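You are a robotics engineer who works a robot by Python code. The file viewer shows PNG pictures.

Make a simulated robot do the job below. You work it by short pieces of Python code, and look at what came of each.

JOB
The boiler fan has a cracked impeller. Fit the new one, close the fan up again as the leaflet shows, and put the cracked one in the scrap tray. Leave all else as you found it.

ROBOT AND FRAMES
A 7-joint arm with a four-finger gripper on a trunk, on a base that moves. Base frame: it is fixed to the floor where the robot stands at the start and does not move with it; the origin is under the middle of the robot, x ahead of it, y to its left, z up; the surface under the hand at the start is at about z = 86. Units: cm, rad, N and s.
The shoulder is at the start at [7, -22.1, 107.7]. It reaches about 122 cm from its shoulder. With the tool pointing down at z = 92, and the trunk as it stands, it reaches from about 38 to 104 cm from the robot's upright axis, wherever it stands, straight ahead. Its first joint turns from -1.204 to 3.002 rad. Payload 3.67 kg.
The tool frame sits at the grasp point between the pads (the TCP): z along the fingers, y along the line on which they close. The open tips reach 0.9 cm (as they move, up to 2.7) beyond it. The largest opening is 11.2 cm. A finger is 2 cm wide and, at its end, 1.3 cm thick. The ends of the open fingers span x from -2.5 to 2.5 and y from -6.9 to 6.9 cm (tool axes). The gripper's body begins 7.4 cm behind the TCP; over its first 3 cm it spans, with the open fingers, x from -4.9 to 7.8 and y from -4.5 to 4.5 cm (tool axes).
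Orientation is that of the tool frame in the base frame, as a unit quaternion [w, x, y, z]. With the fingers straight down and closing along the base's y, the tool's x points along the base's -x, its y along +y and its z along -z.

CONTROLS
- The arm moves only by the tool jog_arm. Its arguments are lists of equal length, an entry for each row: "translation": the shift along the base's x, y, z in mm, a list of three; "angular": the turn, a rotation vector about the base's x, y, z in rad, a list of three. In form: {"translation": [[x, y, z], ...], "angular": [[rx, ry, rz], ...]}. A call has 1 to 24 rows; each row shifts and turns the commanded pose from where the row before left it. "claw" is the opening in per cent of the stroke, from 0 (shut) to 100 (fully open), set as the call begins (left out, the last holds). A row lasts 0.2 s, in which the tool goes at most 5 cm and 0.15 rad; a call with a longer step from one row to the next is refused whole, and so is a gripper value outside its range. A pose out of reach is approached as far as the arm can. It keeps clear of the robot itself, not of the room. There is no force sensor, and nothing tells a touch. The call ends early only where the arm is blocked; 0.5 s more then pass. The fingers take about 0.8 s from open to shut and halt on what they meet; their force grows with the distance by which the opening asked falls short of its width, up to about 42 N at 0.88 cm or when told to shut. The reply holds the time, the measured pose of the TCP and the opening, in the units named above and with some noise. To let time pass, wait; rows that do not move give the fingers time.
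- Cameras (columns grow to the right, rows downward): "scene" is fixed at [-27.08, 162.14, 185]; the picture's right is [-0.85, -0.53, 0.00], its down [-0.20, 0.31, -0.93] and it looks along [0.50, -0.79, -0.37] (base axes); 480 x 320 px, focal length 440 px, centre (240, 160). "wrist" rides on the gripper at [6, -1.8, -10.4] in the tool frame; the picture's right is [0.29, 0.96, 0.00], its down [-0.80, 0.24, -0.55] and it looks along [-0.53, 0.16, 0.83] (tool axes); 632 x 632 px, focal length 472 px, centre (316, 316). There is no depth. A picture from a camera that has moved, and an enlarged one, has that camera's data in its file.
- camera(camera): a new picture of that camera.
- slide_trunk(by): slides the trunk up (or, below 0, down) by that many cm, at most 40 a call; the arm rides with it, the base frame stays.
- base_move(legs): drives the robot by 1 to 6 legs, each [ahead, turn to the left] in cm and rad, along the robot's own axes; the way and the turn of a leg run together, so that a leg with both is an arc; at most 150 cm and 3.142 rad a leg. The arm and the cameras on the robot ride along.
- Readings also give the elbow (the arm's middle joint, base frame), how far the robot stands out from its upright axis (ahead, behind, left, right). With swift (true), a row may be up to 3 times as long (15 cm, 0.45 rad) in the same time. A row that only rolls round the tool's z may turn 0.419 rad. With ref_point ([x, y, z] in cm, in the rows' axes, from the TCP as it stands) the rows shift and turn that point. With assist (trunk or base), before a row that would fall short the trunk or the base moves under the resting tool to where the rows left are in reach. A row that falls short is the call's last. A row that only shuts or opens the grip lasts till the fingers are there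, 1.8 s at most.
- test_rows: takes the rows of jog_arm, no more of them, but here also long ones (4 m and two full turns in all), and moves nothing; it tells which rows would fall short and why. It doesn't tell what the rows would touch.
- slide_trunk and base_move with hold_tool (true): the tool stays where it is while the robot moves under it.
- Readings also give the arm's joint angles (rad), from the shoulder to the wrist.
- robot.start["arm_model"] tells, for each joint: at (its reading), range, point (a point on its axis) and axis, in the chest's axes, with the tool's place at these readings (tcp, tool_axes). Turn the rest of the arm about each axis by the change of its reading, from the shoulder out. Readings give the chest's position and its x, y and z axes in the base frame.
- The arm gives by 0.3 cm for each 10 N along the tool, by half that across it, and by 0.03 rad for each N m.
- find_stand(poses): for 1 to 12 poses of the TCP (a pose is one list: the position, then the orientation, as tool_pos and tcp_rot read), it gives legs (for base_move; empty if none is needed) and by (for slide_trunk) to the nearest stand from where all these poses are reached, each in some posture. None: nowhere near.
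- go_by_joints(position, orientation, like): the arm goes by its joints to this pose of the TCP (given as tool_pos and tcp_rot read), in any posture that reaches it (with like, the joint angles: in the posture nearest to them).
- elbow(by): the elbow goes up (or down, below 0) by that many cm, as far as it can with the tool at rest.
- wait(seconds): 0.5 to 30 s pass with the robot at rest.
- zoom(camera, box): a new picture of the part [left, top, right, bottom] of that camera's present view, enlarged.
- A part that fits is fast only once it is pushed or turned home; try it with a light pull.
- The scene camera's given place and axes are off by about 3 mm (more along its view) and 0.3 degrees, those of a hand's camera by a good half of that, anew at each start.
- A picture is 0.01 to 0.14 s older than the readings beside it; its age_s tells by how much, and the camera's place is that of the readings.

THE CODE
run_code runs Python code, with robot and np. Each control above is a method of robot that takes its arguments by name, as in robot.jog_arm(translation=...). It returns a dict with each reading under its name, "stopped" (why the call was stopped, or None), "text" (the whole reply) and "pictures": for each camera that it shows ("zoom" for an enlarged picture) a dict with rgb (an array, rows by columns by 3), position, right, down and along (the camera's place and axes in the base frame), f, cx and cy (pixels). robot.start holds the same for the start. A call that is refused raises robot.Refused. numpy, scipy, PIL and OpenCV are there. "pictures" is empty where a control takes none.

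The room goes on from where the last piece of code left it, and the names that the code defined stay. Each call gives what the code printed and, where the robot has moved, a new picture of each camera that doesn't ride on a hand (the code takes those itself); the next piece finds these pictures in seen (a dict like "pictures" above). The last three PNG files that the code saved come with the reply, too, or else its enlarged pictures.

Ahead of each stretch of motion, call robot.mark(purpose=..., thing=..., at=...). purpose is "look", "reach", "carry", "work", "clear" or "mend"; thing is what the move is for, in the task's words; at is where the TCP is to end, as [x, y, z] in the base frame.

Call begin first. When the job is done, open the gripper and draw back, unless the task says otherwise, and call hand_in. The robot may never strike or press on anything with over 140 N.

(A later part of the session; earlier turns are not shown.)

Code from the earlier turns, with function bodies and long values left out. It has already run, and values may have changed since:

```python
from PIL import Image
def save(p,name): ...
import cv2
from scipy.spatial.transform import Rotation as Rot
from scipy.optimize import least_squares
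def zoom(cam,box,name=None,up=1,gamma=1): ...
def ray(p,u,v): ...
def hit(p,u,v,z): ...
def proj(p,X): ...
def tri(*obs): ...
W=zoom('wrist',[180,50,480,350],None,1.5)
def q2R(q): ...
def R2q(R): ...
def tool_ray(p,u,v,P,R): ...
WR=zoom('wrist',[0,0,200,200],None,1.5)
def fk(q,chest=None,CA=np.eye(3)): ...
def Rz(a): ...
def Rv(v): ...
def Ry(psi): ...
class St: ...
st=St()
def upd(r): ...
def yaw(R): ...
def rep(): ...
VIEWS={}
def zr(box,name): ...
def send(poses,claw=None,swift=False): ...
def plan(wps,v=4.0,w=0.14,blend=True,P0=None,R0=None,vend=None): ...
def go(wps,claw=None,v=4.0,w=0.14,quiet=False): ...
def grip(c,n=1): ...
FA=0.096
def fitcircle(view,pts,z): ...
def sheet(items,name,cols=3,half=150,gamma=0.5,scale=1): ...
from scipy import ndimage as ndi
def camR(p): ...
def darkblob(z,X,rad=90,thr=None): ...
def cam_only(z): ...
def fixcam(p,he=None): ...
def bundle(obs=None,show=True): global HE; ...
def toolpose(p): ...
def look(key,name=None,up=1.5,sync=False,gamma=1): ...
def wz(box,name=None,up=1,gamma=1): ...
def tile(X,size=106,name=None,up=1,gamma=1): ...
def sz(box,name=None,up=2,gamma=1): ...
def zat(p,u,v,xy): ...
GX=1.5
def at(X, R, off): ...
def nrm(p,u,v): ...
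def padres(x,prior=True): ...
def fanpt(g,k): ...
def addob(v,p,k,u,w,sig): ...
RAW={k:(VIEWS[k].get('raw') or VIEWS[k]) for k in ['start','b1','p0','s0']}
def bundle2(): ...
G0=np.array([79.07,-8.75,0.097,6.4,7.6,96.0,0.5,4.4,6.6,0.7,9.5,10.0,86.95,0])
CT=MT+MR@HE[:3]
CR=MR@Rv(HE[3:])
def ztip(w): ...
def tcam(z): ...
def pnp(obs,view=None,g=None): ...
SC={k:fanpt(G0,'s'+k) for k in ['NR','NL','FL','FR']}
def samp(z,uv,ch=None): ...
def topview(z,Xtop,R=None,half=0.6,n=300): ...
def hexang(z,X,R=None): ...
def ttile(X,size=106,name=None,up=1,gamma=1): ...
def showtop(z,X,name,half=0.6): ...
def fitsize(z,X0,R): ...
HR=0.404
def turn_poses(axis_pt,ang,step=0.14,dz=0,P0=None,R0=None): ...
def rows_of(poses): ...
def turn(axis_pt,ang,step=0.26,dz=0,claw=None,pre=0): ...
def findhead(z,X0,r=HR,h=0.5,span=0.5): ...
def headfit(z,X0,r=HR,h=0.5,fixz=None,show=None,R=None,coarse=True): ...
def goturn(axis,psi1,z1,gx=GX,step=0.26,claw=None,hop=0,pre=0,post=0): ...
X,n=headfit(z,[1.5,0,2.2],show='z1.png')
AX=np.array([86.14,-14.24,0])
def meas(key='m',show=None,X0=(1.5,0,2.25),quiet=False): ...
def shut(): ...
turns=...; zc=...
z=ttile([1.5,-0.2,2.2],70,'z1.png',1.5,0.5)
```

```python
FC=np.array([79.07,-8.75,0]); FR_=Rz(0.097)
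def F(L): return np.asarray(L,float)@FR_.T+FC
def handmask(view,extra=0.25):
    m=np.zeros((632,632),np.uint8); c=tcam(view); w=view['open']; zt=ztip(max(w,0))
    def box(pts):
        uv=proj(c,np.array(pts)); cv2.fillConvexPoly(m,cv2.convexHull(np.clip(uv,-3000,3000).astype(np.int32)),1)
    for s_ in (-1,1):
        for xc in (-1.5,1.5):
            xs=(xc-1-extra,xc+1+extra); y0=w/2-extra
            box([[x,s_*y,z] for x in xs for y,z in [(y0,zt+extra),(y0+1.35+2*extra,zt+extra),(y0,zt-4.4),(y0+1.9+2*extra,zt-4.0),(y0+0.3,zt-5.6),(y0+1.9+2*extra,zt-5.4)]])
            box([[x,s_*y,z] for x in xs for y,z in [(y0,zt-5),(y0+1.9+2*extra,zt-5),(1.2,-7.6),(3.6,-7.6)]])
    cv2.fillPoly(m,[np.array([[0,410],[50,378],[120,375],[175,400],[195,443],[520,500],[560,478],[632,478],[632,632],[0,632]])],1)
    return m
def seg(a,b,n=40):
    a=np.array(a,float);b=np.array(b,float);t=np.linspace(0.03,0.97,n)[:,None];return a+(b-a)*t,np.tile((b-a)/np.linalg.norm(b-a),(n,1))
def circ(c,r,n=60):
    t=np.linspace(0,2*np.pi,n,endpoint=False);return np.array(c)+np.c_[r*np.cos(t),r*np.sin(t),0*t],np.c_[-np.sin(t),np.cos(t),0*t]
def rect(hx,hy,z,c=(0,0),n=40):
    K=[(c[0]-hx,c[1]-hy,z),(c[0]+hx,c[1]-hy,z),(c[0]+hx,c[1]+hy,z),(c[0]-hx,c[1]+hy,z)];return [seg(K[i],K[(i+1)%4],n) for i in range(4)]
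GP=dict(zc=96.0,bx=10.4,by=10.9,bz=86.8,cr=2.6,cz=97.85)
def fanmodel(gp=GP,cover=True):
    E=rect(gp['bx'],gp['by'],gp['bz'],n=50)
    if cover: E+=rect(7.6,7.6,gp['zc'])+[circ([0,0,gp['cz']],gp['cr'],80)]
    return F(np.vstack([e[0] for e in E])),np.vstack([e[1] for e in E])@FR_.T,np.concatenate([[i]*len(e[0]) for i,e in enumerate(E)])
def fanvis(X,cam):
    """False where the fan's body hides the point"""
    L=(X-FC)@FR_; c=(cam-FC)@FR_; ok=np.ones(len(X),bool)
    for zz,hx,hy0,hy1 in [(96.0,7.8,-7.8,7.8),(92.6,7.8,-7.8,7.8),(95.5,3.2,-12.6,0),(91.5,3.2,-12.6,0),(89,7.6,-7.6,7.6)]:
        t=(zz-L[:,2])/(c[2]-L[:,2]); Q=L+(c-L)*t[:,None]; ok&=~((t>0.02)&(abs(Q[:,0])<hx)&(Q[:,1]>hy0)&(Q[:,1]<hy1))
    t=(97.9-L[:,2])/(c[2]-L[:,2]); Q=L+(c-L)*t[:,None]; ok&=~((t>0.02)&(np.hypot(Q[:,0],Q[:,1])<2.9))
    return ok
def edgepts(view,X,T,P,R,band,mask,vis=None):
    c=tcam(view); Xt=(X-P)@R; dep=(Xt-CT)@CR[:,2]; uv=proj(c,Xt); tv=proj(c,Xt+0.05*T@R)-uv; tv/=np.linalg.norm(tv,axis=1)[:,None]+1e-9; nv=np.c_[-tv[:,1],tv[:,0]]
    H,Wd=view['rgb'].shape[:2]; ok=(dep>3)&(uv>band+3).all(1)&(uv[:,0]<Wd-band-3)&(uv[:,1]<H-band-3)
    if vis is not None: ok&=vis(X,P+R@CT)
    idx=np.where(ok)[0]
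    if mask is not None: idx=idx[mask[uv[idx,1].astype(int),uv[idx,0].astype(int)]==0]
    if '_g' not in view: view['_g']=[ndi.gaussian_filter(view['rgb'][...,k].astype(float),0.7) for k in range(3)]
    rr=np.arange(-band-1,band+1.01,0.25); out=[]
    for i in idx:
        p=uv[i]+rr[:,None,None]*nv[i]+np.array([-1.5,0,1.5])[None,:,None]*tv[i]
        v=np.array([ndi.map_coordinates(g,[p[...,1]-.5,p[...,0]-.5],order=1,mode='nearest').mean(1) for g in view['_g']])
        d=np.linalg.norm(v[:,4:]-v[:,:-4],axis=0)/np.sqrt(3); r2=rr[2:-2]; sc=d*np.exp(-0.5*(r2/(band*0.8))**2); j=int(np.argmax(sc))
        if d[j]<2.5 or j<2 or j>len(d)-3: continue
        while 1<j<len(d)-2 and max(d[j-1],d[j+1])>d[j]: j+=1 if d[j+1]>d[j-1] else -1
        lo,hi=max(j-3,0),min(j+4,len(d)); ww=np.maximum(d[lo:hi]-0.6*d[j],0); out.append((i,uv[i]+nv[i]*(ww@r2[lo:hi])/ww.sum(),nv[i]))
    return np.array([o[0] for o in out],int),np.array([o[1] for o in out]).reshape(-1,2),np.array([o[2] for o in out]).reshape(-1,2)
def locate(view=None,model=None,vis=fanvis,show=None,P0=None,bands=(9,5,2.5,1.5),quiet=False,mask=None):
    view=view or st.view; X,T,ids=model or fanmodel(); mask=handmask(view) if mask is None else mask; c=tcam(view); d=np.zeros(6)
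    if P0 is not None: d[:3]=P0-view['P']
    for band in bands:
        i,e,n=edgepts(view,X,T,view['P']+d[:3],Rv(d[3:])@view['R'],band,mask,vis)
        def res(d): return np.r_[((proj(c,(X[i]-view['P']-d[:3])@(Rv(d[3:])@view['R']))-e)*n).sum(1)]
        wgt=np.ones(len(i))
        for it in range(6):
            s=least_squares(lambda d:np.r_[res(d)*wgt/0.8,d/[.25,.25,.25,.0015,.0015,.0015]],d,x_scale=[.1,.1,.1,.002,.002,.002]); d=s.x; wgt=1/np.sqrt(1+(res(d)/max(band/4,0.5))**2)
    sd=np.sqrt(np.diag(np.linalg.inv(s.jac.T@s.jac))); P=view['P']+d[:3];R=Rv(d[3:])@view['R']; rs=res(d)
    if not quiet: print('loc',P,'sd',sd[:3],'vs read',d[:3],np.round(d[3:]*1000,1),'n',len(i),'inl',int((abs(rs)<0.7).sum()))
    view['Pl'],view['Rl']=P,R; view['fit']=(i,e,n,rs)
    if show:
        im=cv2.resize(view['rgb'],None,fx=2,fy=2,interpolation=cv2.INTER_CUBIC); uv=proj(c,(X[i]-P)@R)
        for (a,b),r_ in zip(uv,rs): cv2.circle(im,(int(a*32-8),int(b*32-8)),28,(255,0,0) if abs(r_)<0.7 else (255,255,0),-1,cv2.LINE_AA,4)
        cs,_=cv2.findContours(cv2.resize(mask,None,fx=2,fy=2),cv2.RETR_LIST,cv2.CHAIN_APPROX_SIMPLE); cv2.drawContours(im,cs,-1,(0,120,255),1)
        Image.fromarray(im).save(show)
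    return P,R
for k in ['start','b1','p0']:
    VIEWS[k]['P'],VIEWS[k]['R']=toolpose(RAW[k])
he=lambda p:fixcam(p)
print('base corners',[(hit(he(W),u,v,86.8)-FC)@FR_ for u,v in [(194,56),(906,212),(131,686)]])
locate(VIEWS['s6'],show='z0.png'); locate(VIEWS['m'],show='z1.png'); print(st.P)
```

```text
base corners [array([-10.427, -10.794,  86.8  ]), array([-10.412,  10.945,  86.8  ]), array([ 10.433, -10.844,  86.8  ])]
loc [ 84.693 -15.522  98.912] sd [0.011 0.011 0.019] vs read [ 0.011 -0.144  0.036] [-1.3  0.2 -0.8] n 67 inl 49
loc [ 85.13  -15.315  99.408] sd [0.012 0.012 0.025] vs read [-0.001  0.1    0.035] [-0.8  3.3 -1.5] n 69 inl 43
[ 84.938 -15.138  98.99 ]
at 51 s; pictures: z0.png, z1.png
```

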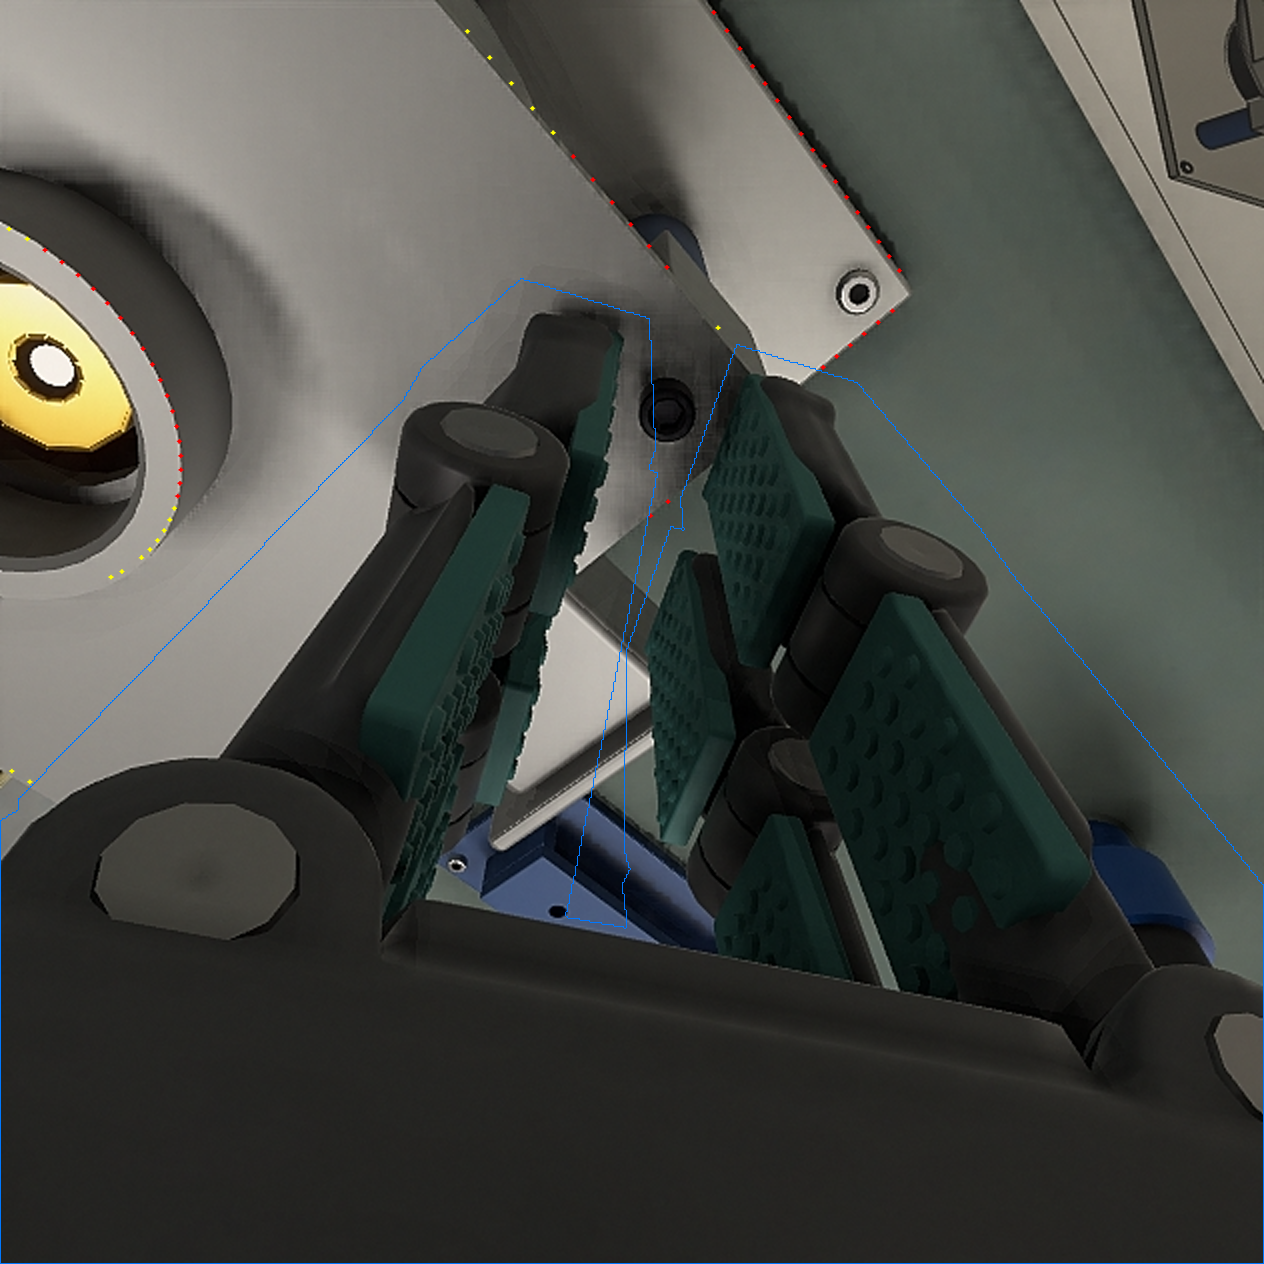

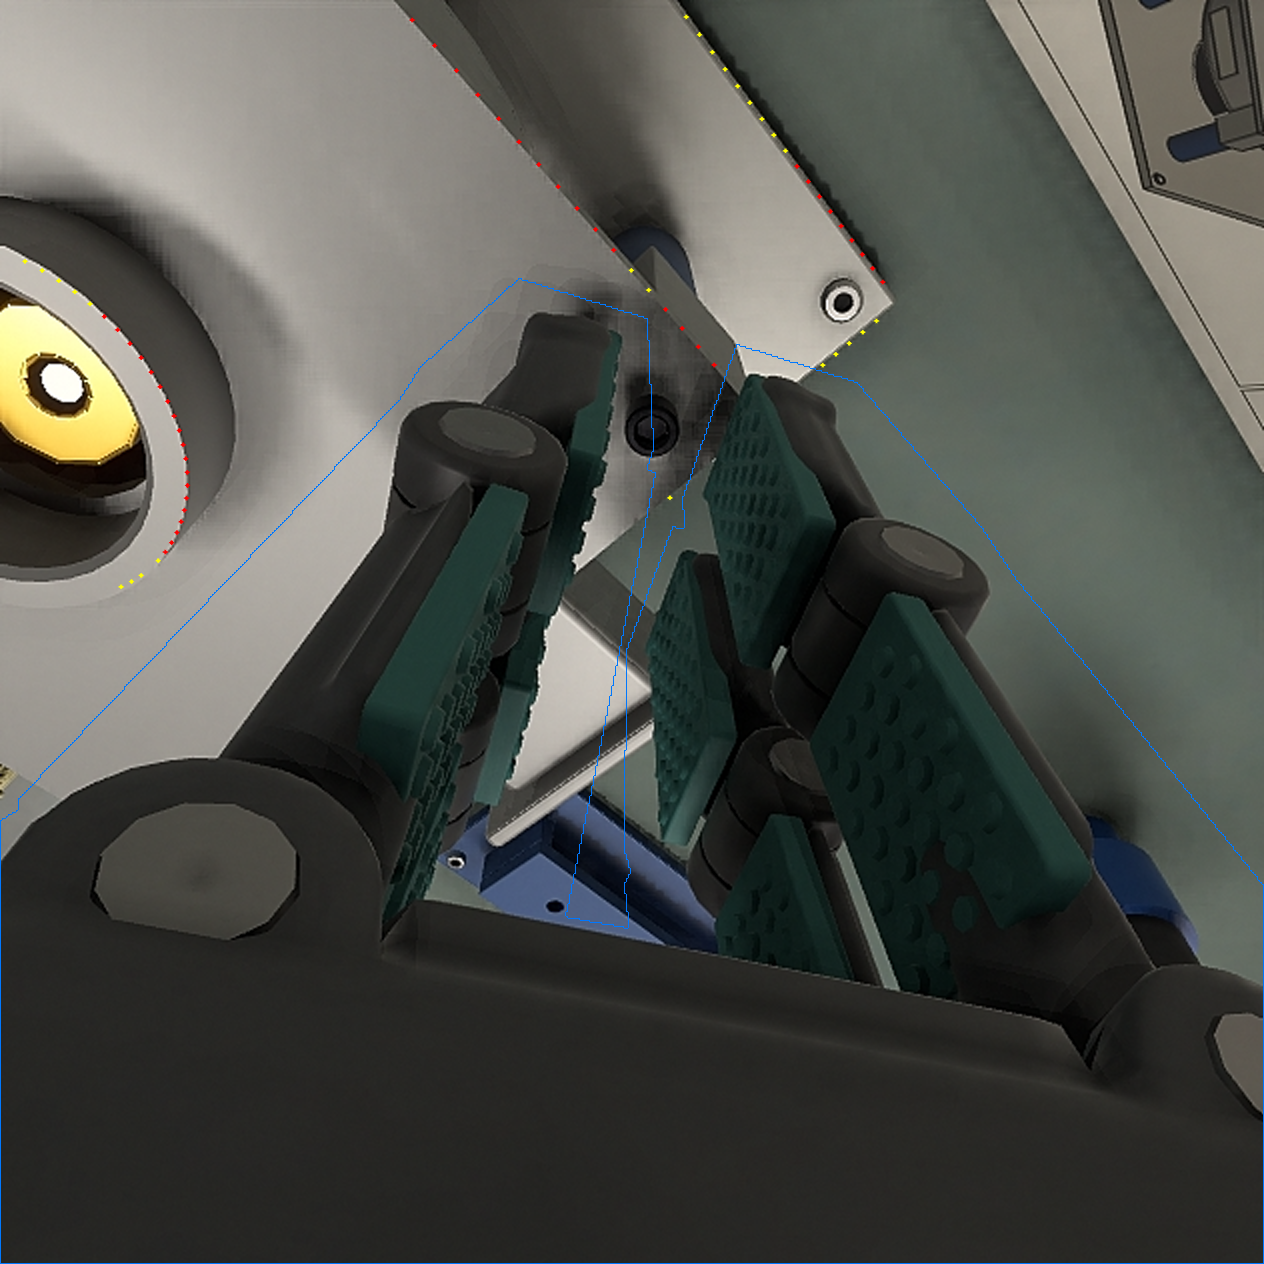

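```python
def boltobs(view,P,R,gp):
    out=[];c=tcam(view);g=view['rgb'].astype(float).mean(2);mask=handmask(view)
    for k in ['NR','NL','FL','FR']:
        X=fanpt(G0,'b'+k);X[2]=gp['boz'];uv=proj(c,(X-P)@R);dep=((X-P)@R-CT)@CR[:,2];rp=0.33*c['f']/dep
        if dep<3 or (uv<15).any() or (uv>617).any() or mask[int(uv[1]),int(uv[0])] or not fanvis(X[None],P+R@CT)[0]: continue
        yy,xx=np.mgrid[:632,:632]
        for it in range(4):
            m=np.hypot(xx+.5-uv[0],yy+.5-uv[1])<rp*(1.3 if it==0 else 1.0); hi=np.percentile(g[m],85); w=np.clip((0.6*hi-g[m])/(0.25*hi),0,1)
            if w.sum()<2: break
            uv=np.array([(w*(xx[m]+.5)).sum(),(w*(yy[m]+.5)).sum()])/w.sum()
        else: out.append((k,uv))
    return out
GP['boz']=87.05
use=['start','b1','p0','p1b','p3','s0','s1','s3','s5','s6','m']
for rnd in range(2):
    for k in use: locate(VIEWS[k],model=fanmodel(GP),quiet=True)
    BO={k:boltobs(VIEWS[k],VIEWS[k]['Pl'],VIEWS[k]['Rl'],GP) for k in use}
    keys=['bx','by','bz','cr','cz','boz']
    def res(x):
        gp=dict(GP);gp.update(zip(keys,x[:6]));X,T,ids=fanmodel(gp);ct=CT+x[6:9];cr=CR@Rv(x[9:12]);out=[x[6:9]/0.04,x[9:12]/0.0015];cam={'position':ct,'right':cr[:,0],'down':cr[:,1],'along':cr[:,2],'f':471.7,'cx':316,'cy':316}
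        for j,k in enumerate(use):
            v=VIEWS[k];d=x[12+6*j:18+6*j];P=v['P']+d[:3];R=Rv(d[3:])@v['R'];i,e,n,rs=v['fit'];out.append(d/[.12,.12,.12,.0013,.0013,.0013])
            out.append(((proj(cam,(X[i]-P)@R)-e)*n).sum(1)/1.0*np.where(ids[i]<4,0.5,1)/np.sqrt(1+(rs/0.7)**2))
            for b,uv in BO[k]:
                Xb=fanpt(G0,'b'+b);Xb[2]=gp['boz'];out.append((proj(cam,(Xb-P)@R)-uv)/0.3)
        return np.concatenate(out)
    x0=np.r_[[GP[k] for k in keys],np.zeros(6+6*len(use))]
    s=least_squares(res,x0,x_scale='jac',loss='soft_l1'); sd=np.sqrt(np.diag(np.linalg.inv(s.jac.T@s.jac)))
    GP.update(zip(keys,s.x[:6])); print({k:round(float(v),3) for k,v in GP.items()},sd[:6]); print('mount',s.x[6:9],s.x[9:12]*1000,sd[6:9])
for j,k in enumerate(use): print(k,VIEWS[k]['P']+s.x[12+6*j:15+6*j],s.x[12+6*j:15+6*j],np.round(s.x[15+6*j:18+6*j]*1000,1),[b for b,_ in BO[k]])
```

```text
{'zc': 96.0, 'bx': 10.48, 'by': 10.958, 'bz': 86.517, 'cr': 2.606, 'cz': 97.907, 'boz': 86.945} [0.013 0.023 0.065 0.005 0.028 0.045]
mount [-0.013  0.018  0.003] [0.977 0.527 0.113] [0.033 0.033 0.032]
{'zc': 96.0, 'bx': 10.489, 'by': 10.965, 'bz': 86.498, 'cr': 2.611, 'cz': 97.932, 'boz': 86.949} [0.012 0.022 0.061 0.005 0.027 0.043]
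mount [-0.003  0.022 -0.   ] [0.438 0.077 0.054] [0.032 0.034 0.032]
start [ 69.234 -13.525 124.644] [ 0.019 -0.103 -0.065] [-0.2  0.8  0.3] ['NR', 'NL', 'FR']
b1 [ 87.108 -14.054 124.656] [ 0.051  0.037 -0.011] [0.8 0.3 0.7] ['FL', 'FR']
p0 [ 79.064  -8.463 114.845] [-0.038 -0.125 -0.04 ] [-0.5  0.2 -0.3] []
p1b [ 79.028  -8.905 107.013] [0.068 0.094 0.014] [ 0.1 -0.4 -0.4] []
p3 [ 79.235  -9.016 110.937] [ 0.101 -0.087 -0.024] [-0.1  0.1  0. ] []
s0 [ 86.379 -16.039 101.283] [-0.03   0.135 -0.04 ] [0.  0.1 0.2] []
s1 [ 86.137 -16.07   98.894] [ 0.064 -0.119  0.047] [-0.   0.2 -0.3] []
s3 [ 86.952 -15.664  98.944] [ 0.012  0.046 -0.008] [ 0.2 -0.1 -0.8] []
s5 [ 84.251 -14.609  98.834] [ 0.046 -0.036 -0.079] [ 1.1 -0.4  1.3] ['FR']
s6 [ 84.747 -15.473  99.028] [ 0.065 -0.096  0.152] [ 0.1  0.1 -0. ] ['FR']
m [ 85.135 -15.295  99.512] [0.004 0.12  0.138] [-0.6  0.3 -0.6] ['FR']
at 51 s; pictures: none, as the robot has not moved
```

```python
CT=CT+np.array([0,0.02,0]); GP.update(bx=10.49,by=10.97,bz=86.52,cr=2.608,cz=97.94,boz=86.95)
_loc=locate
def locate(view=None,cover=True,show=None,quiet=False,extra=None,model=None):
    view=view or st.view; model=model or fanmodel(GP,cover); X,T,ids=model; P,R=_loc(view,model,quiet=True,show=show); i,e,n,rs=view['fit']; c=tcam(view); bo=boltobs(view,P,R,GP)
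    def res(d):
        P=view['P']+d[:3];R=Rv(d[3:])@view['R'];out=[d/[.15,.15,.15,.0013,.0013,.0013],((proj(c,(X[i]-P)@R)-e)*n).sum(1)*np.where(ids[i]<4,0.4,1)/np.sqrt(1+(rs/0.7)**2)]
        for b,uv in bo:
            Xb=fanpt(G0,'b'+b);Xb[2]=GP['boz'];out.append((proj(c,(Xb-P)@R)-uv)/0.3)
        for p,Xe,u,v,sg in (extra or []): out.append((proj(tcam(p),(np.asarray(Xe)-P)@R)-[u,v])/sg)
        return np.concatenate(out)
    s=least_squares(res,np.r_[P-view['P'],Rot.from_matrix(R@view['R'].T).as_rotvec()],x_scale=[.1,.1,.1,.002,.002,.002],loss='soft_l1'); d=s.x; sd=np.sqrt(np.diag(np.linalg.inv(s.jac.T@s.jac)))
    view['Pl'],view['Rl']=view['P']+d[:3],Rv(d[3:])@view['R']
    if not quiet: print('loc',view['Pl'],'sd',sd[:3],'vs read',d[:3],'n',len(i),'inl',int((abs(rs)<0.7).sum()),[b for b,_ in bo])
    return view['Pl'],view['Rl']
def headfit(z,X0,r=HR,h=0.5,fixz=None,show=None,R=None,coarse=True,upper=0.15,zsig=0.5):
    R=z['R'] if R is None else R; c=tcam(z); th=np.linspace(0,2*np.pi,120,endpoint=False); ring=np.c_[np.cos(th),np.sin(th),0*th]
    def hull(X):
        pts=np.vstack([ring*(r-0.05),ring*(r-0.015)+[0,0,-0.015],ring*r+[0,0,-0.05],ring*r+[0,0,-h]])@R+X
        return cv2.convexHull(proj(c,pts).astype(np.float32))
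    rgb=ndi.gaussian_filter(z['rgb'].astype(float),(1,1,0)); g=rgb.mean(2); green=(rgb[...,1]-rgb[...,0])/(g+8)
    X=findhead(z,X0,r,h) if coarse else np.array(X0,float)
    for band in (18,8,4):
        H=hull(X)[:,0,:].astype(float); H=np.vstack([H,H[:1]]); sl=np.r_[0,np.cumsum(np.linalg.norm(np.diff(H,axis=0),axis=1))]; t=np.linspace(0,sl[-1],140,endpoint=False)
        Pp=np.c_[np.interp(t,sl,H[:,0]),np.interp(t,sl,H[:,1])]; N=Pp-Pp.mean(0); N/=np.linalg.norm(N,axis=1)[:,None]; E=[]
        up=proj(c,X+np.array([0,0,-1.])@R)-proj(c,X); up/=np.linalg.norm(up)
        for p0,nn in zip(Pp,N):
            if nn@up>upper: continue
            rr=np.arange(-band-2,band+6.1,0.25);p=p0+rr[:,None]*nn
            v=ndi.map_coordinates(g,[p[:,1]-.5,p[:,0]-.5],order=1,mode='nearest');gg=ndi.map_coordinates(green,[p[:,1]-.5,p[:,0]-.5],order=1,mode='nearest')
            dv=np.gradient(v)*4;i=int(np.argmax(dv[8:-24]))+8
            if gg[i+16]<0.25 and gg[i]<0.25 and dv[i]>1.5: E.append(p[i])
        E=np.array(E)
        def res(x):
            H=hull(np.r_[x[:2],fixz if fixz is not None else x[2]])
            return np.r_[[cv2.pointPolygonTest(H,(float(a),float(b)),True) for a,b in E],(x[2]-X0[2])/zsig]
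        s=least_squares(res,X,loss='cauchy',f_scale=max(band/6,0.7),x_scale=0.1,jac=lambda x:np.array([(res(x+d)-res(x-d))/0.01 for d in np.eye(3)*0.005]).T)
        X=np.r_[s.x[:2],fixz if fixz is not None else s.x[2]]
    inl=int((np.abs(s.fun[:-1])<1.5).sum())
    if show:
        im=(255*(z['rgb']/255.)**0.5).astype(np.uint8).copy(); cv2.polylines(im,[np.round((hull(X)-.5)*16).astype(np.int32)],True,(255,0,0),1,cv2.LINE_AA,4); Image.fromarray(im).save(show)
    return X,inl
def onaxis(P,R,X,xy):
    o=P+R@CT;d=R@(X-CT);t=((np.array(xy[:2])-o[:2])@d[:2])/(d[:2]@d[:2]);Q=o+t*d;return Q[2],np.linalg.norm(Q[:2]-xy[:2])
X,n=headfit(st.zt,[1.5,-0.2,2.6],show='z0.png'); P,R=locate(VIEWS['m']); print(X,n,P+R@X,onaxis(P,R,X,SC['FR']))
print('cmd',st.P)
```

```text
loc [ 85.141 -15.29   99.524] sd [0.011 0.011 0.02 ] vs read [0.011 0.125 0.15 ] n 71 inl 59 ['FR']
[ 1.236 -0.121  2.68 ] 75 [ 86.073 -14.448  96.85 ] (np.float64(96.72117137409431), np.float64(0.018527748007125724))
cmd [ 84.938 -15.138  98.99 ]
at 51 s; pictures: z0.png
```

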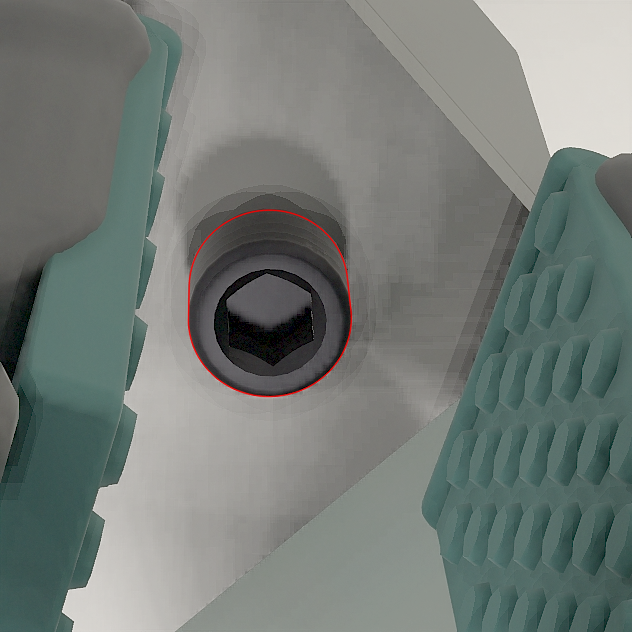

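```python
import io,contextlib
def qlook(key='m',name=None,up=1.5,gamma=1):
    with contextlib.redirect_stdout(io.StringIO()): return look(key,name,up,gamma=gamma)
def where(tag='',cover=True,sync=False,name=None):
    qlook(name=name); P,R=locate(cover=cover,quiet=True); st.Pl,st.Rl=P,R
    print(f'{tag:8s} true',P,'off',P-st.P,np.round(Rot.from_matrix(R@st.R.T).as_rotvec()*1000),'read off',st.Pm-st.P,'open',st.open,'chest z',st.r['chest position'][2])
    if sync: st.P=P.copy()
    return P,R
def head(k,X0=None,show=None):
    if X0 is None: X0=st.Rl.T@(np.r_[SC[k][:2],st.htop]-st.Pl)
    z=ttile(list(X0)); X,n=headfit(z,list(X0),show=show); Wd=st.Pl+st.Rl@X; za,e=onaxis(st.Pl,st.Rl,X,SC[k]); st.zt=z
    print('   head in tool',X,n,'world',Wd,'z on axis',round(za,3),'miss',round(e,3),'t',st.t); return X,Wd,za
st.P=P.copy(); st.htop=96.78
AX=SC['FR']
go([(at([AX[0],AX[1],st.htop],st.R,[GX,0,2.1]),None,0.7)],quiet=True); where('lowered'); head('FR')
shut(); where('shut')
goturn(AX,3.1,st.P[2]+0.08,step=0.26); where('turned')
goturn(AX,-2.5,st.P[2],step=0.3,claw=16,pre=2); where('back'); head('FR',show='z0.png')
```

```text
lowered  true [ 84.824 -15.389  99.033] off [-0.034  0.009  0.153] [ 3. -4. -5.] read off [-0.008  0.118  0.03 ] open 1.8 chest z 107.59
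   head in tool [ 1.552 -0.024  2.197] 75 world [ 86.066 -14.44   96.843] z on axis 96.702 miss 0.026 t 51.7
shut     true [ 84.798 -15.365  98.943] off [-0.06   0.033  0.063] [ 2. -3. -5.] read off [-0.108  0.078 -0.08 ] open 0.8 chest z 107.58
turned   true [ 84.529 -14.494  98.876] off [-0.032 -0.056 -0.084] [  4.  -4. -11.] read off [-0.191  0.078  0.06 ] open 0.8 chest z 107.65
back     true [ 84.616 -15.388  98.988] off [-0.242  0.01   0.028] [  4.  -4. -10.] read off [-0.338  0.078  0.06 ] open 1.76 chest z 107.66
   head in tool [1.69  0.092 2.124] 73 world [ 86.042 -14.455  96.873] z on axis 96.793 miss 0.038 t 62.3
at 62 s; pictures: scene, z0.png
```

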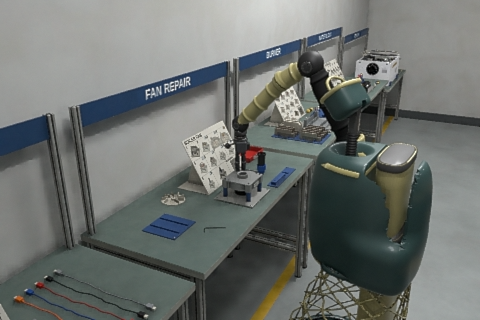

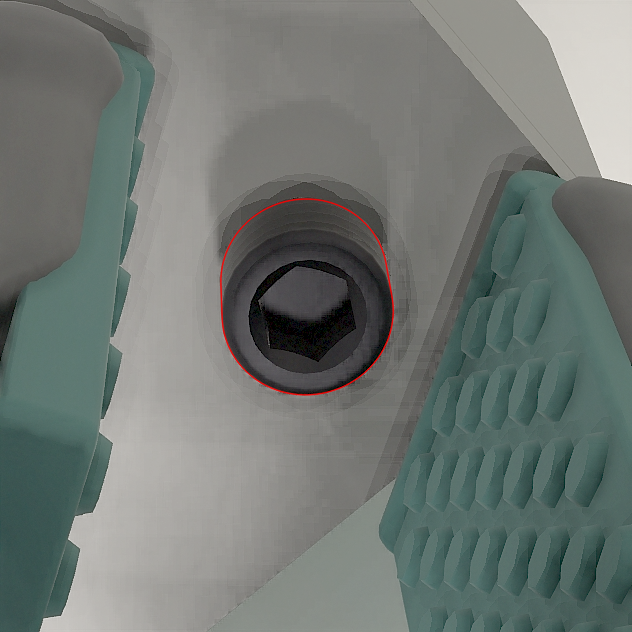

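```python
def resync():
    st.P=st.Pl.copy(); st.R=st.Rl.copy()
def unscrew(k,n,psi0=-2.5,psi1=3.1,pull=0.25,gx=GX,depth=2.1,pitch=0.08,show=None):
    AX=SC[k]; d=pitch*(psi1-psi0)/2/np.pi
    for i in range(n):
        resync(); X=st.Rl.T@(np.r_[AX[:2],st.htop]-st.Pl)
        if abs(X[1])>0.25 or abs(X[0]-gx)>0.35 or X[2]>2.3:
            go([(at([AX[0],AX[1],st.htop],Ry(st.psi),[gx,0,depth]),Ry(st.psi),0.7)],quiet=True); where('fixed'); resync()
        z0=st.P[2]; shut()
        if st.open<0.6: print('no grip',st.open); return 'miss'
        goturn(AX,psi1,z0+d+pull,gx=gx,step=0.26); P,R=where('turned'); st.nstroke+=1; st.turned+=psi1-psi0
        rise=P[2]-z0; print('   stroke',st.nstroke,'turns',round(st.turned/2/np.pi,2),'rise',round(rise,2))
        if rise>d+pull*0.55: return 'free?'
        st.htop+=d
        goturn(AX,psi0,st.htop+depth,gx=gx,step=0.3,claw=16,pre=2); where('back'); X,Wd,za=head(k,show=show)
        st.htop=0.6*st.htop+0.4*(0.5*(Wd[2]+za)) if abs(Wd[2]-za)<0.4 else st.htop
    return 'more'
st.nstroke=4; st.turned=4.6+3*5.6; st.htop=96.82
print(unscrew('FR',2,show='z0.png'))
```

```text
turned   true [ 84.41  -14.471  98.923] off [-0.151 -0.034 -0.386] [ 3. 13. -7.] read off [-0.321  0.008 -0.329] open 0.84 chest z 107.63
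   stroke 5 turns 4.3 rise -0.06
back     true [ 84.88  -15.483  98.989] off [ 0.022 -0.085 -0.002] [ 4. -1. -2.] read off [-0.018 -0.142  0.009] open 1.82 chest z 107.71
   head in tool [ 1.569 -0.091  2.034] 75 world [ 86.086 -14.466  96.96 ] z on axis 96.849 miss 0.004 t 73.0
turned   true [ 84.549 -14.505  98.814] off [-0.012 -0.068 -0.496] [-1. 12. -6.] read off [-0.141  0.168 -0.41 ] open 0.8 chest z 107.68
   stroke 6 turns 5.19 rise -0.17
back     true [ 84.965 -15.329  98.974] off [ 0.107  0.069 -0.094] [ 0. -2. -2.] read off [ 0.082  0.078 -0.108] open 1.78 chest z 107.57
   head in tool [ 1.342 -0.066  2.022] 74 world [ 86.006 -14.475  96.954] z on axis 96.973 miss 0.058 t 83.5
more
at 83 s; pictures: scene, z0.png
```

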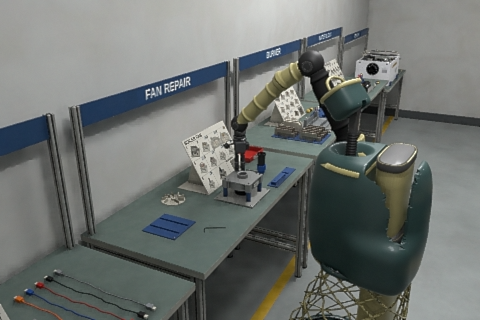

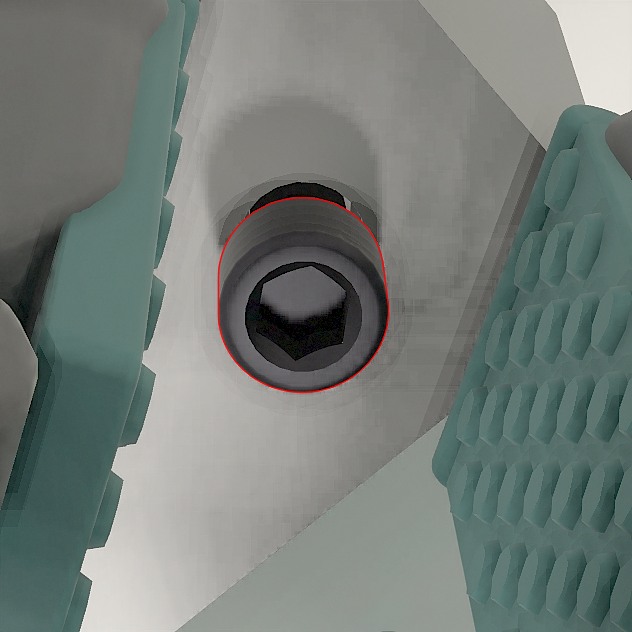

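```python
def unscrew(k,n,psi0=-2.5,psi1=3.1,pull=0.35,gx=GX,depth=2.1,pitch=0.08,show=None,bias=-0.15):
    AX=SC[k]; d=pitch*(psi1-psi0)/2/np.pi
    for i in range(n):
        resync(); X=st.Rl.T@(np.r_[AX[:2],st.htop]-st.Pl)
        if abs(X[1])>0.25 or abs(X[0]-gx)>0.35 or X[2]>2.3:
            go([(at([AX[0],AX[1],st.htop],Ry(st.psi),[gx,0,depth]),Ry(st.psi),0.7)],quiet=True); where('fixed'); resync()
        z0=st.P[2]; shut()
        if st.open<0.6: print('no grip',st.open); return 'miss'
        a0=st.psi; goturn(AX,psi1,z0+d+pull,gx=gx,step=0.26); P,R=where('turned'); st.nstroke+=1; st.turned+=psi1-a0
        rise=P[2]-z0-d-bias; print('   stroke',st.nstroke,'turns',round(st.turned/2/np.pi,2),'extra rise',round(rise,2))
        if st.open<0.6: return 'slipped'
        if pull>0 and rise>pull*0.5: return 'free?'
        st.htop+=d
        goturn(AX,psi0,st.htop+depth,gx=gx,step=0.3,claw=16,pre=2); where('back'); X,Wd,za=head(k,show=show)
        if abs(Wd[2]-za)<0.4:
            if 0.5*(Wd[2]+za)<st.htop-0.25: return 'dropped?'
            st.htop=0.6*st.htop+0.4*(0.5*(Wd[2]+za))
    return 'more'
print(unscrew('FR',3,show='z0.png'))
```

```text
turned   true [ 84.56  -14.53   98.891] off [-0.001 -0.093 -0.504] [-3.  7.  3.] read off [ 0.049  0.008 -0.355] open 0.83 chest z 107.65
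   stroke 7 turns 6.08 extra rise -0.0
back     true [ 84.904 -15.384  99.008] off [ 0.046  0.013 -0.13 ] [-3.  0. -9.] read off [-0.088 -0.002 -0.107] open 1.8 chest z 107.71
   head in tool [ 1.495 -0.095  2.07 ] 74 world [ 86.052 -14.429  96.935] z on axis 96.796 miss 0.044 t 94.2
turned   true [ 84.592 -14.586  99.228] off [ 0.031 -0.149 -0.201] [ 2. 11.  8.] read off [ 0.099 -0.022  0.031] open 0.81 chest z 107.68
   stroke 8 turns 6.97 extra rise 0.3
free?
at 100 s; pictures: scene, z0.png
```

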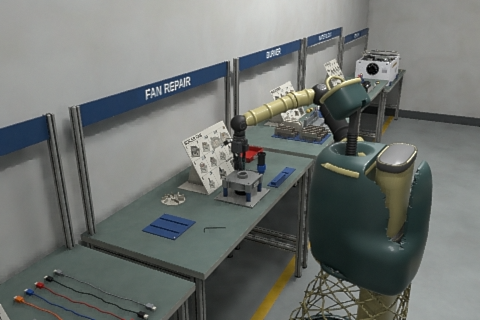

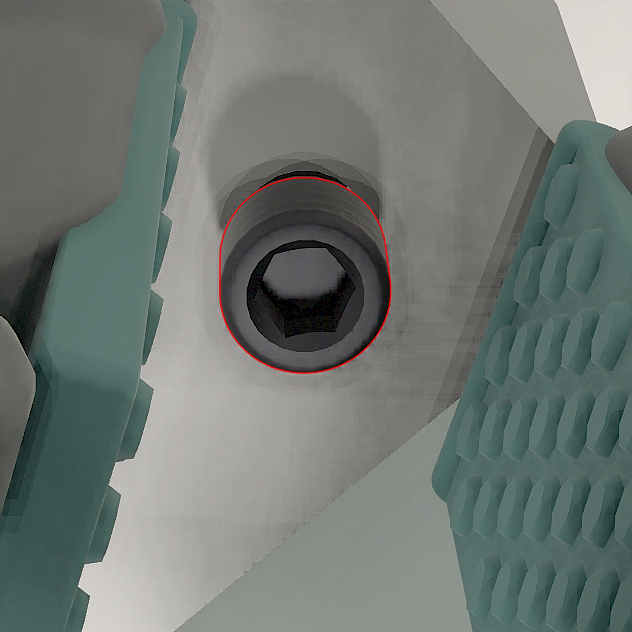

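```python
z=ttile([1.5,0,2.1],106,'z0.png',1.2,0.5)
robot.mark(purpose='carry',thing='cover screw, far right',at=[72.3,-39,91.5])
go([(st.P+[0,0,0.6],None,0.3),(st.P+[0,0,2.2],None,0.9)]); where('lifted')
z=ttile([1.5,0,2.1],106,'z1.png',1.2,0.5)
z=sz([226,155,250,173],'z2.png',2,0.7)
```

```text
t 101.1 P [ 84.56 -14.45 101.64] err [-0.001 -0.012  0.011] rot err [0.002 0.012 0.006] open 0.81 q [ 2.238  0.709  1.056  1.941 -1.11  -1.37  -2.059] stopped None
lifted   true [ 84.647 -14.551 101.631] off [ 0.086 -0.113  0.002] [ 2. 13.  6.] read off [-0.001 -0.012  0.011] open 0.81 chest z 107.66
at 101 s; pictures: scene, z0.png, z1.png, z2.png
```

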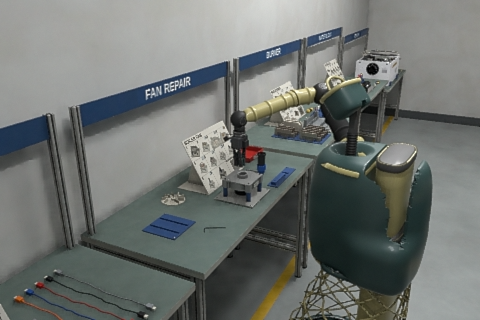

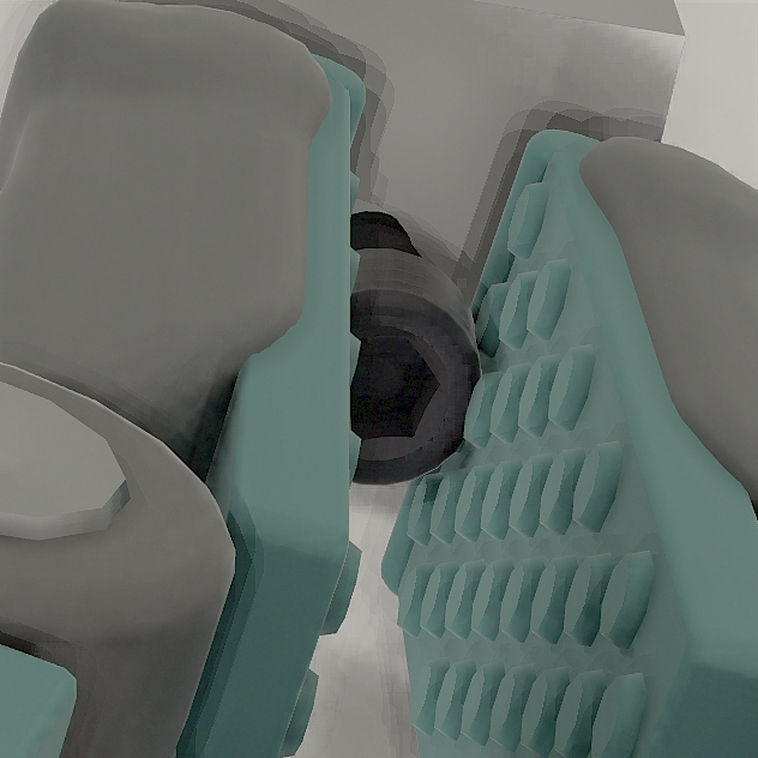

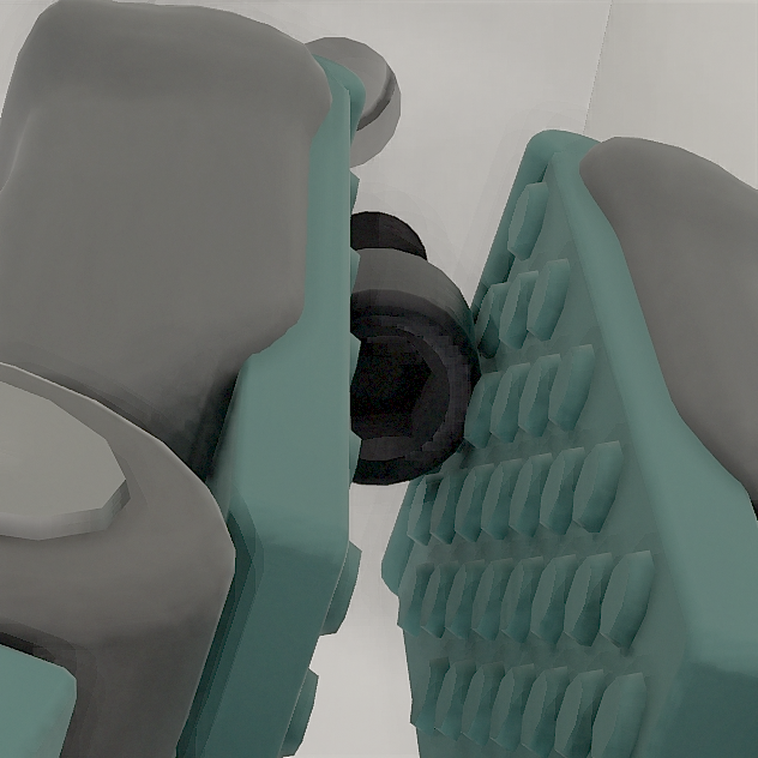

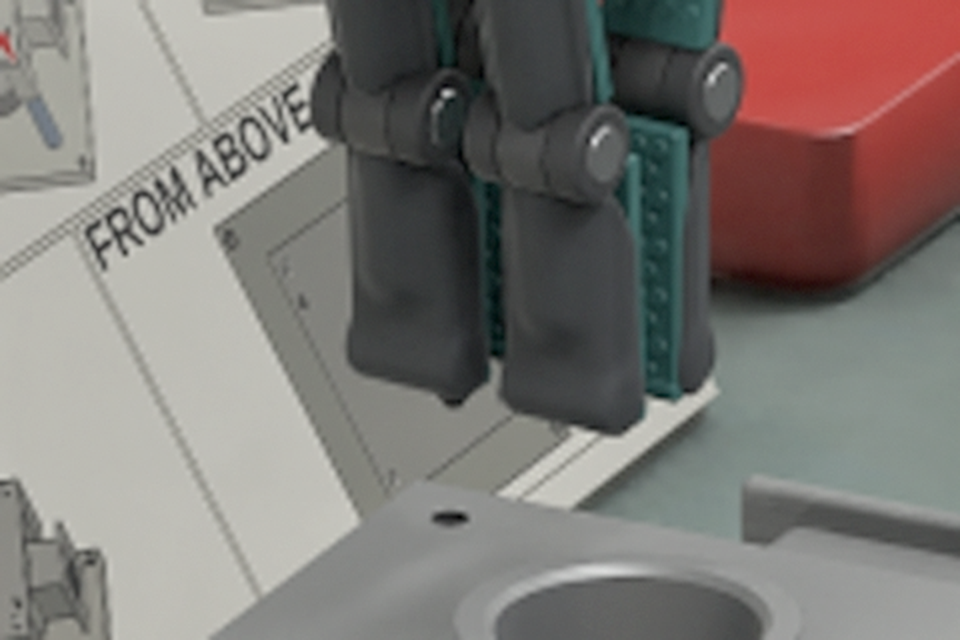

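```python
def wcam(view,z=None):
    """a picture's camera in the world, from the located pose where there is one"""
    P,R=view.get('Pl',view['P']),view.get('Rl',view['R']); q=dict(z if z is not None else view); q['position']=P+R@CT; q['right'],q['down'],q['along']=(R@CR).T; return q
for k in ['start','p0','s5','s6']: locate(VIEWS[k],quiet=True)
c0=wcam(VIEWS['start'],WR); c1=wcam(VIEWS['p0']); c2=wcam(VIEWS['s5'])
for (u,v),(a,b) in zip([(666,283),(489,245),(309,205)],[(307.5,649),(301,699),(294.5,746)]): print(tri((c0,u,v),(c1,a/2,b/2)))
print(tri((c0,666,283),(c1,307.5/2,649/2),(c2,856/1.5,658/1.5)),tri((c0,489,245),(c1,301/2,699/2),(c2,924/1.5,667/1.5)))
zr_=88.4
HOLE=[hit(c0,u,v,zr_) for u,v in [(666,283),(489,245),(309,205),(126,166)]]; print(np.array(HOLE))
z=ttile([1.5,0,2.3],60,'z0.png',1.5,0.45); Xh,n=headfit(z,[1.45,0,2.05],show='z1.png',coarse=False,zsig=0.05); print(Xh,n)
```

```text
(array([ 71.567, -28.466,  92.079]), [0.928, 0.928])
(array([ 71.852, -31.42 ,  91.925]), [0.887, 0.887])
(array([ 72.121, -34.388,  91.812]), [0.858, 0.858])
(array([ 72.491, -30.915,  89.676]), [2.492, 0.51, 2.679]) (array([ 72.809, -33.885,  89.687]), [2.371, 0.543, 2.569])
[[ 71.416 -28.997  88.4  ]
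 [ 71.727 -32.158  88.4  ]
 [ 72.015 -35.32   88.4  ]
 [ 72.33  -38.481  88.4  ]]
[1.455 0.013 2.044] 15
at 101 s; pictures: z0.png, z1.png
```

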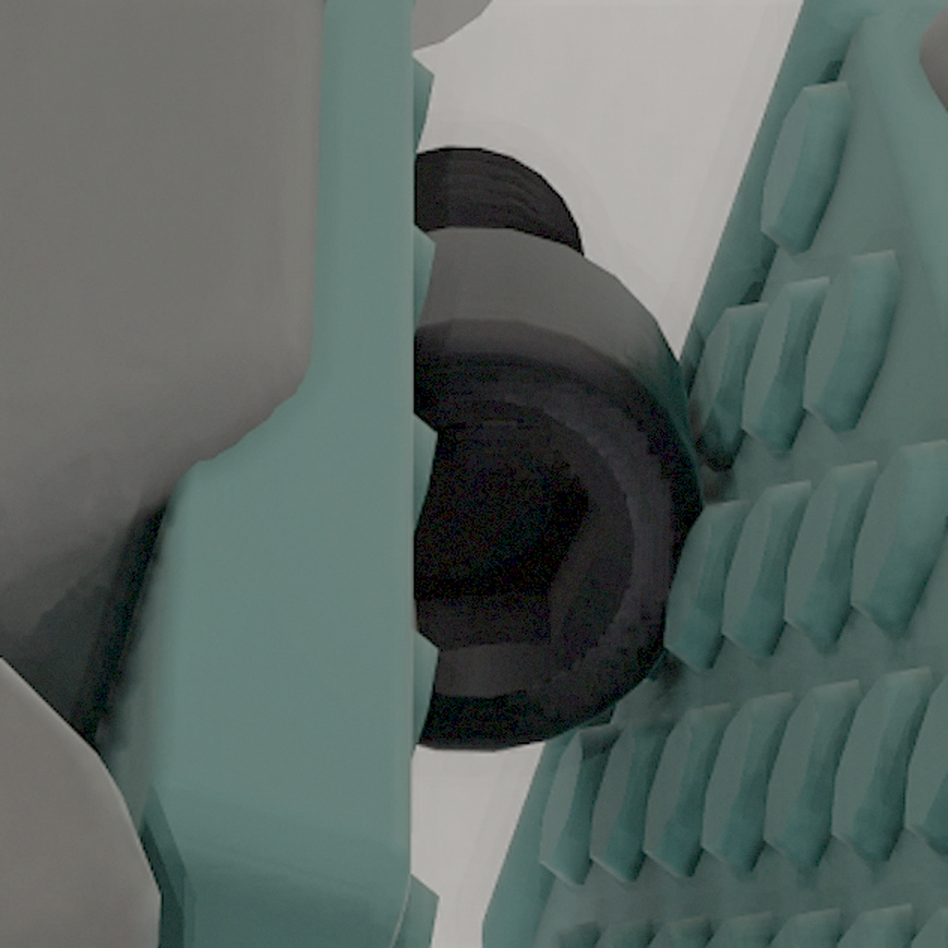

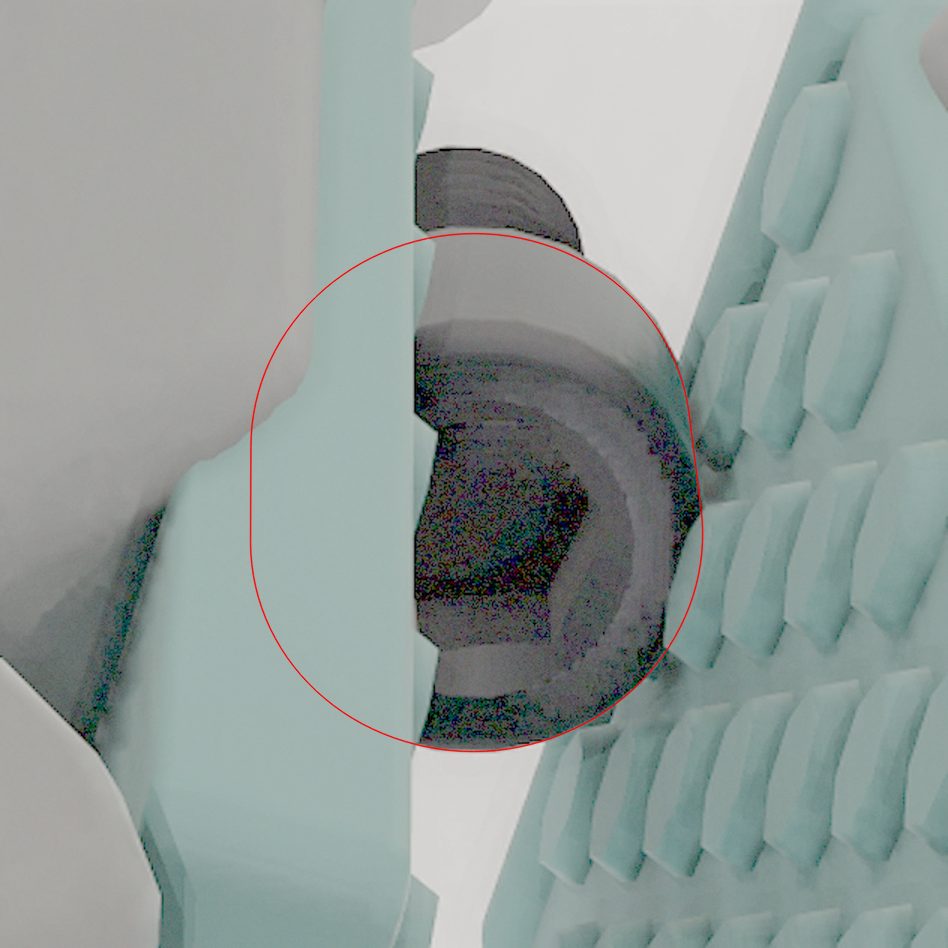

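```python
for (u,v),(a,b) in zip([(489,245),(309,205),(126,166)],[(307.5,649),(301,699),(294.5,746)]): print(tri((c0,u,v),(c1,a/2,b/2)))
print(tri((c0,666,283),(c2,856/1.5,658/1.5)),tri((c0,489,245),(c1,307.5/2,649/2),(c2,924/1.5,667/1.5)))
for zt_ in (3.2,3.35,3.5,3.65): print(zt_,fitcircle(tcam(z),[(415,153),(460,147),(510,157),(550,185),(575,222),(582,250)],zt_))
```

```text
(array([ 71.778, -32.243,  88.194]), [0.017, 0.017])
(array([ 72.076, -35.439,  88.141]), [0.013, 0.013])
(array([ 72.374, -38.584,  88.197]), [0.005, 0.005])
(array([ 72.79 , -30.832,  89.65 ]), [2.572, 2.572]) (array([ 72.635, -33.451,  88.904]), [1.655, 1.623, 3.27])
3.2 (array([ 1.546, -0.025]), np.float64(0.24448890480120372), np.float64(0.001210833737231659))
3.35 (array([ 1.496, -0.005]), np.float64(0.24715918236849005), np.float64(0.0012240583134955907))
3.5 (array([1.445, 0.016]), np.float64(0.2498294599357808), np.float64(0.0012372828897600219))
3.65 (array([1.394, 0.036]), np.float64(0.25249973750305693), np.float64(0.0012505074660164595))
at 101 s; pictures: none, as the robot has not moved
```

```python
HOLE=[np.array([71.48+0.3*i,-29.05-3.185*i,88.2]) for i in range(4)]
def gopsi(wps,claw=None,v=4.0,w=0.14,swift=False):
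    """wps: (P,psi[,v]); long turns are split so that they go the meant way"""
    out=[];P0,p0=st.P,st.psi
    for wp in wps:
        P1,p1=np.array(wp[0],float),(p0 if wp[1] is None else wp[1]); m=int(abs(p1-p0)//2.5)+1
        for j in range(1,m+1): out.append((P0+(P1-P0)*j/m,Ry(p0+(p1-p0)*j/m))+tuple(wp[2:]))
        P0,p0=P1,p1
    r=send(plan(out,v,w),claw,swift=swift or w>0.149); st.psi=p0; return r
resync(); tip=np.array([1.45,0.016,3.55])
tg=at(HOLE[3]+[0,0,1.0],Ry(FA),tip)
robot.mark(purpose='carry',thing='cover screw, far right',at=list(tg-[0,0,1.9]))
gopsi([([82,-18,103],2.3),([75,-30,101.5],0.7),(tg+[0,0,3],FA),(tg,FA,1.5)],w=0.22); rep()
V=look('r0','z0.png',2); z=ttile([1.45,0,3.6],106,'z1.png',1.5,0.6)
```

```text
t 105.0 P [ 73.62 -38.58  92.71] err [-0.205 -0.098 -0.04 ] rot err [-0.002  0.008  0.002] open 0.81 q [ 2.738  1.038  0.328  2.197 -1.229 -1.201  0.649] stopped None
true [ 73.508 -38.489  92.634] off cmd [-0.317 -0.007 -0.116] [-3.3  6.6  1.5] mrad
at 105 s; pictures: scene, z0.png, z1.png
```

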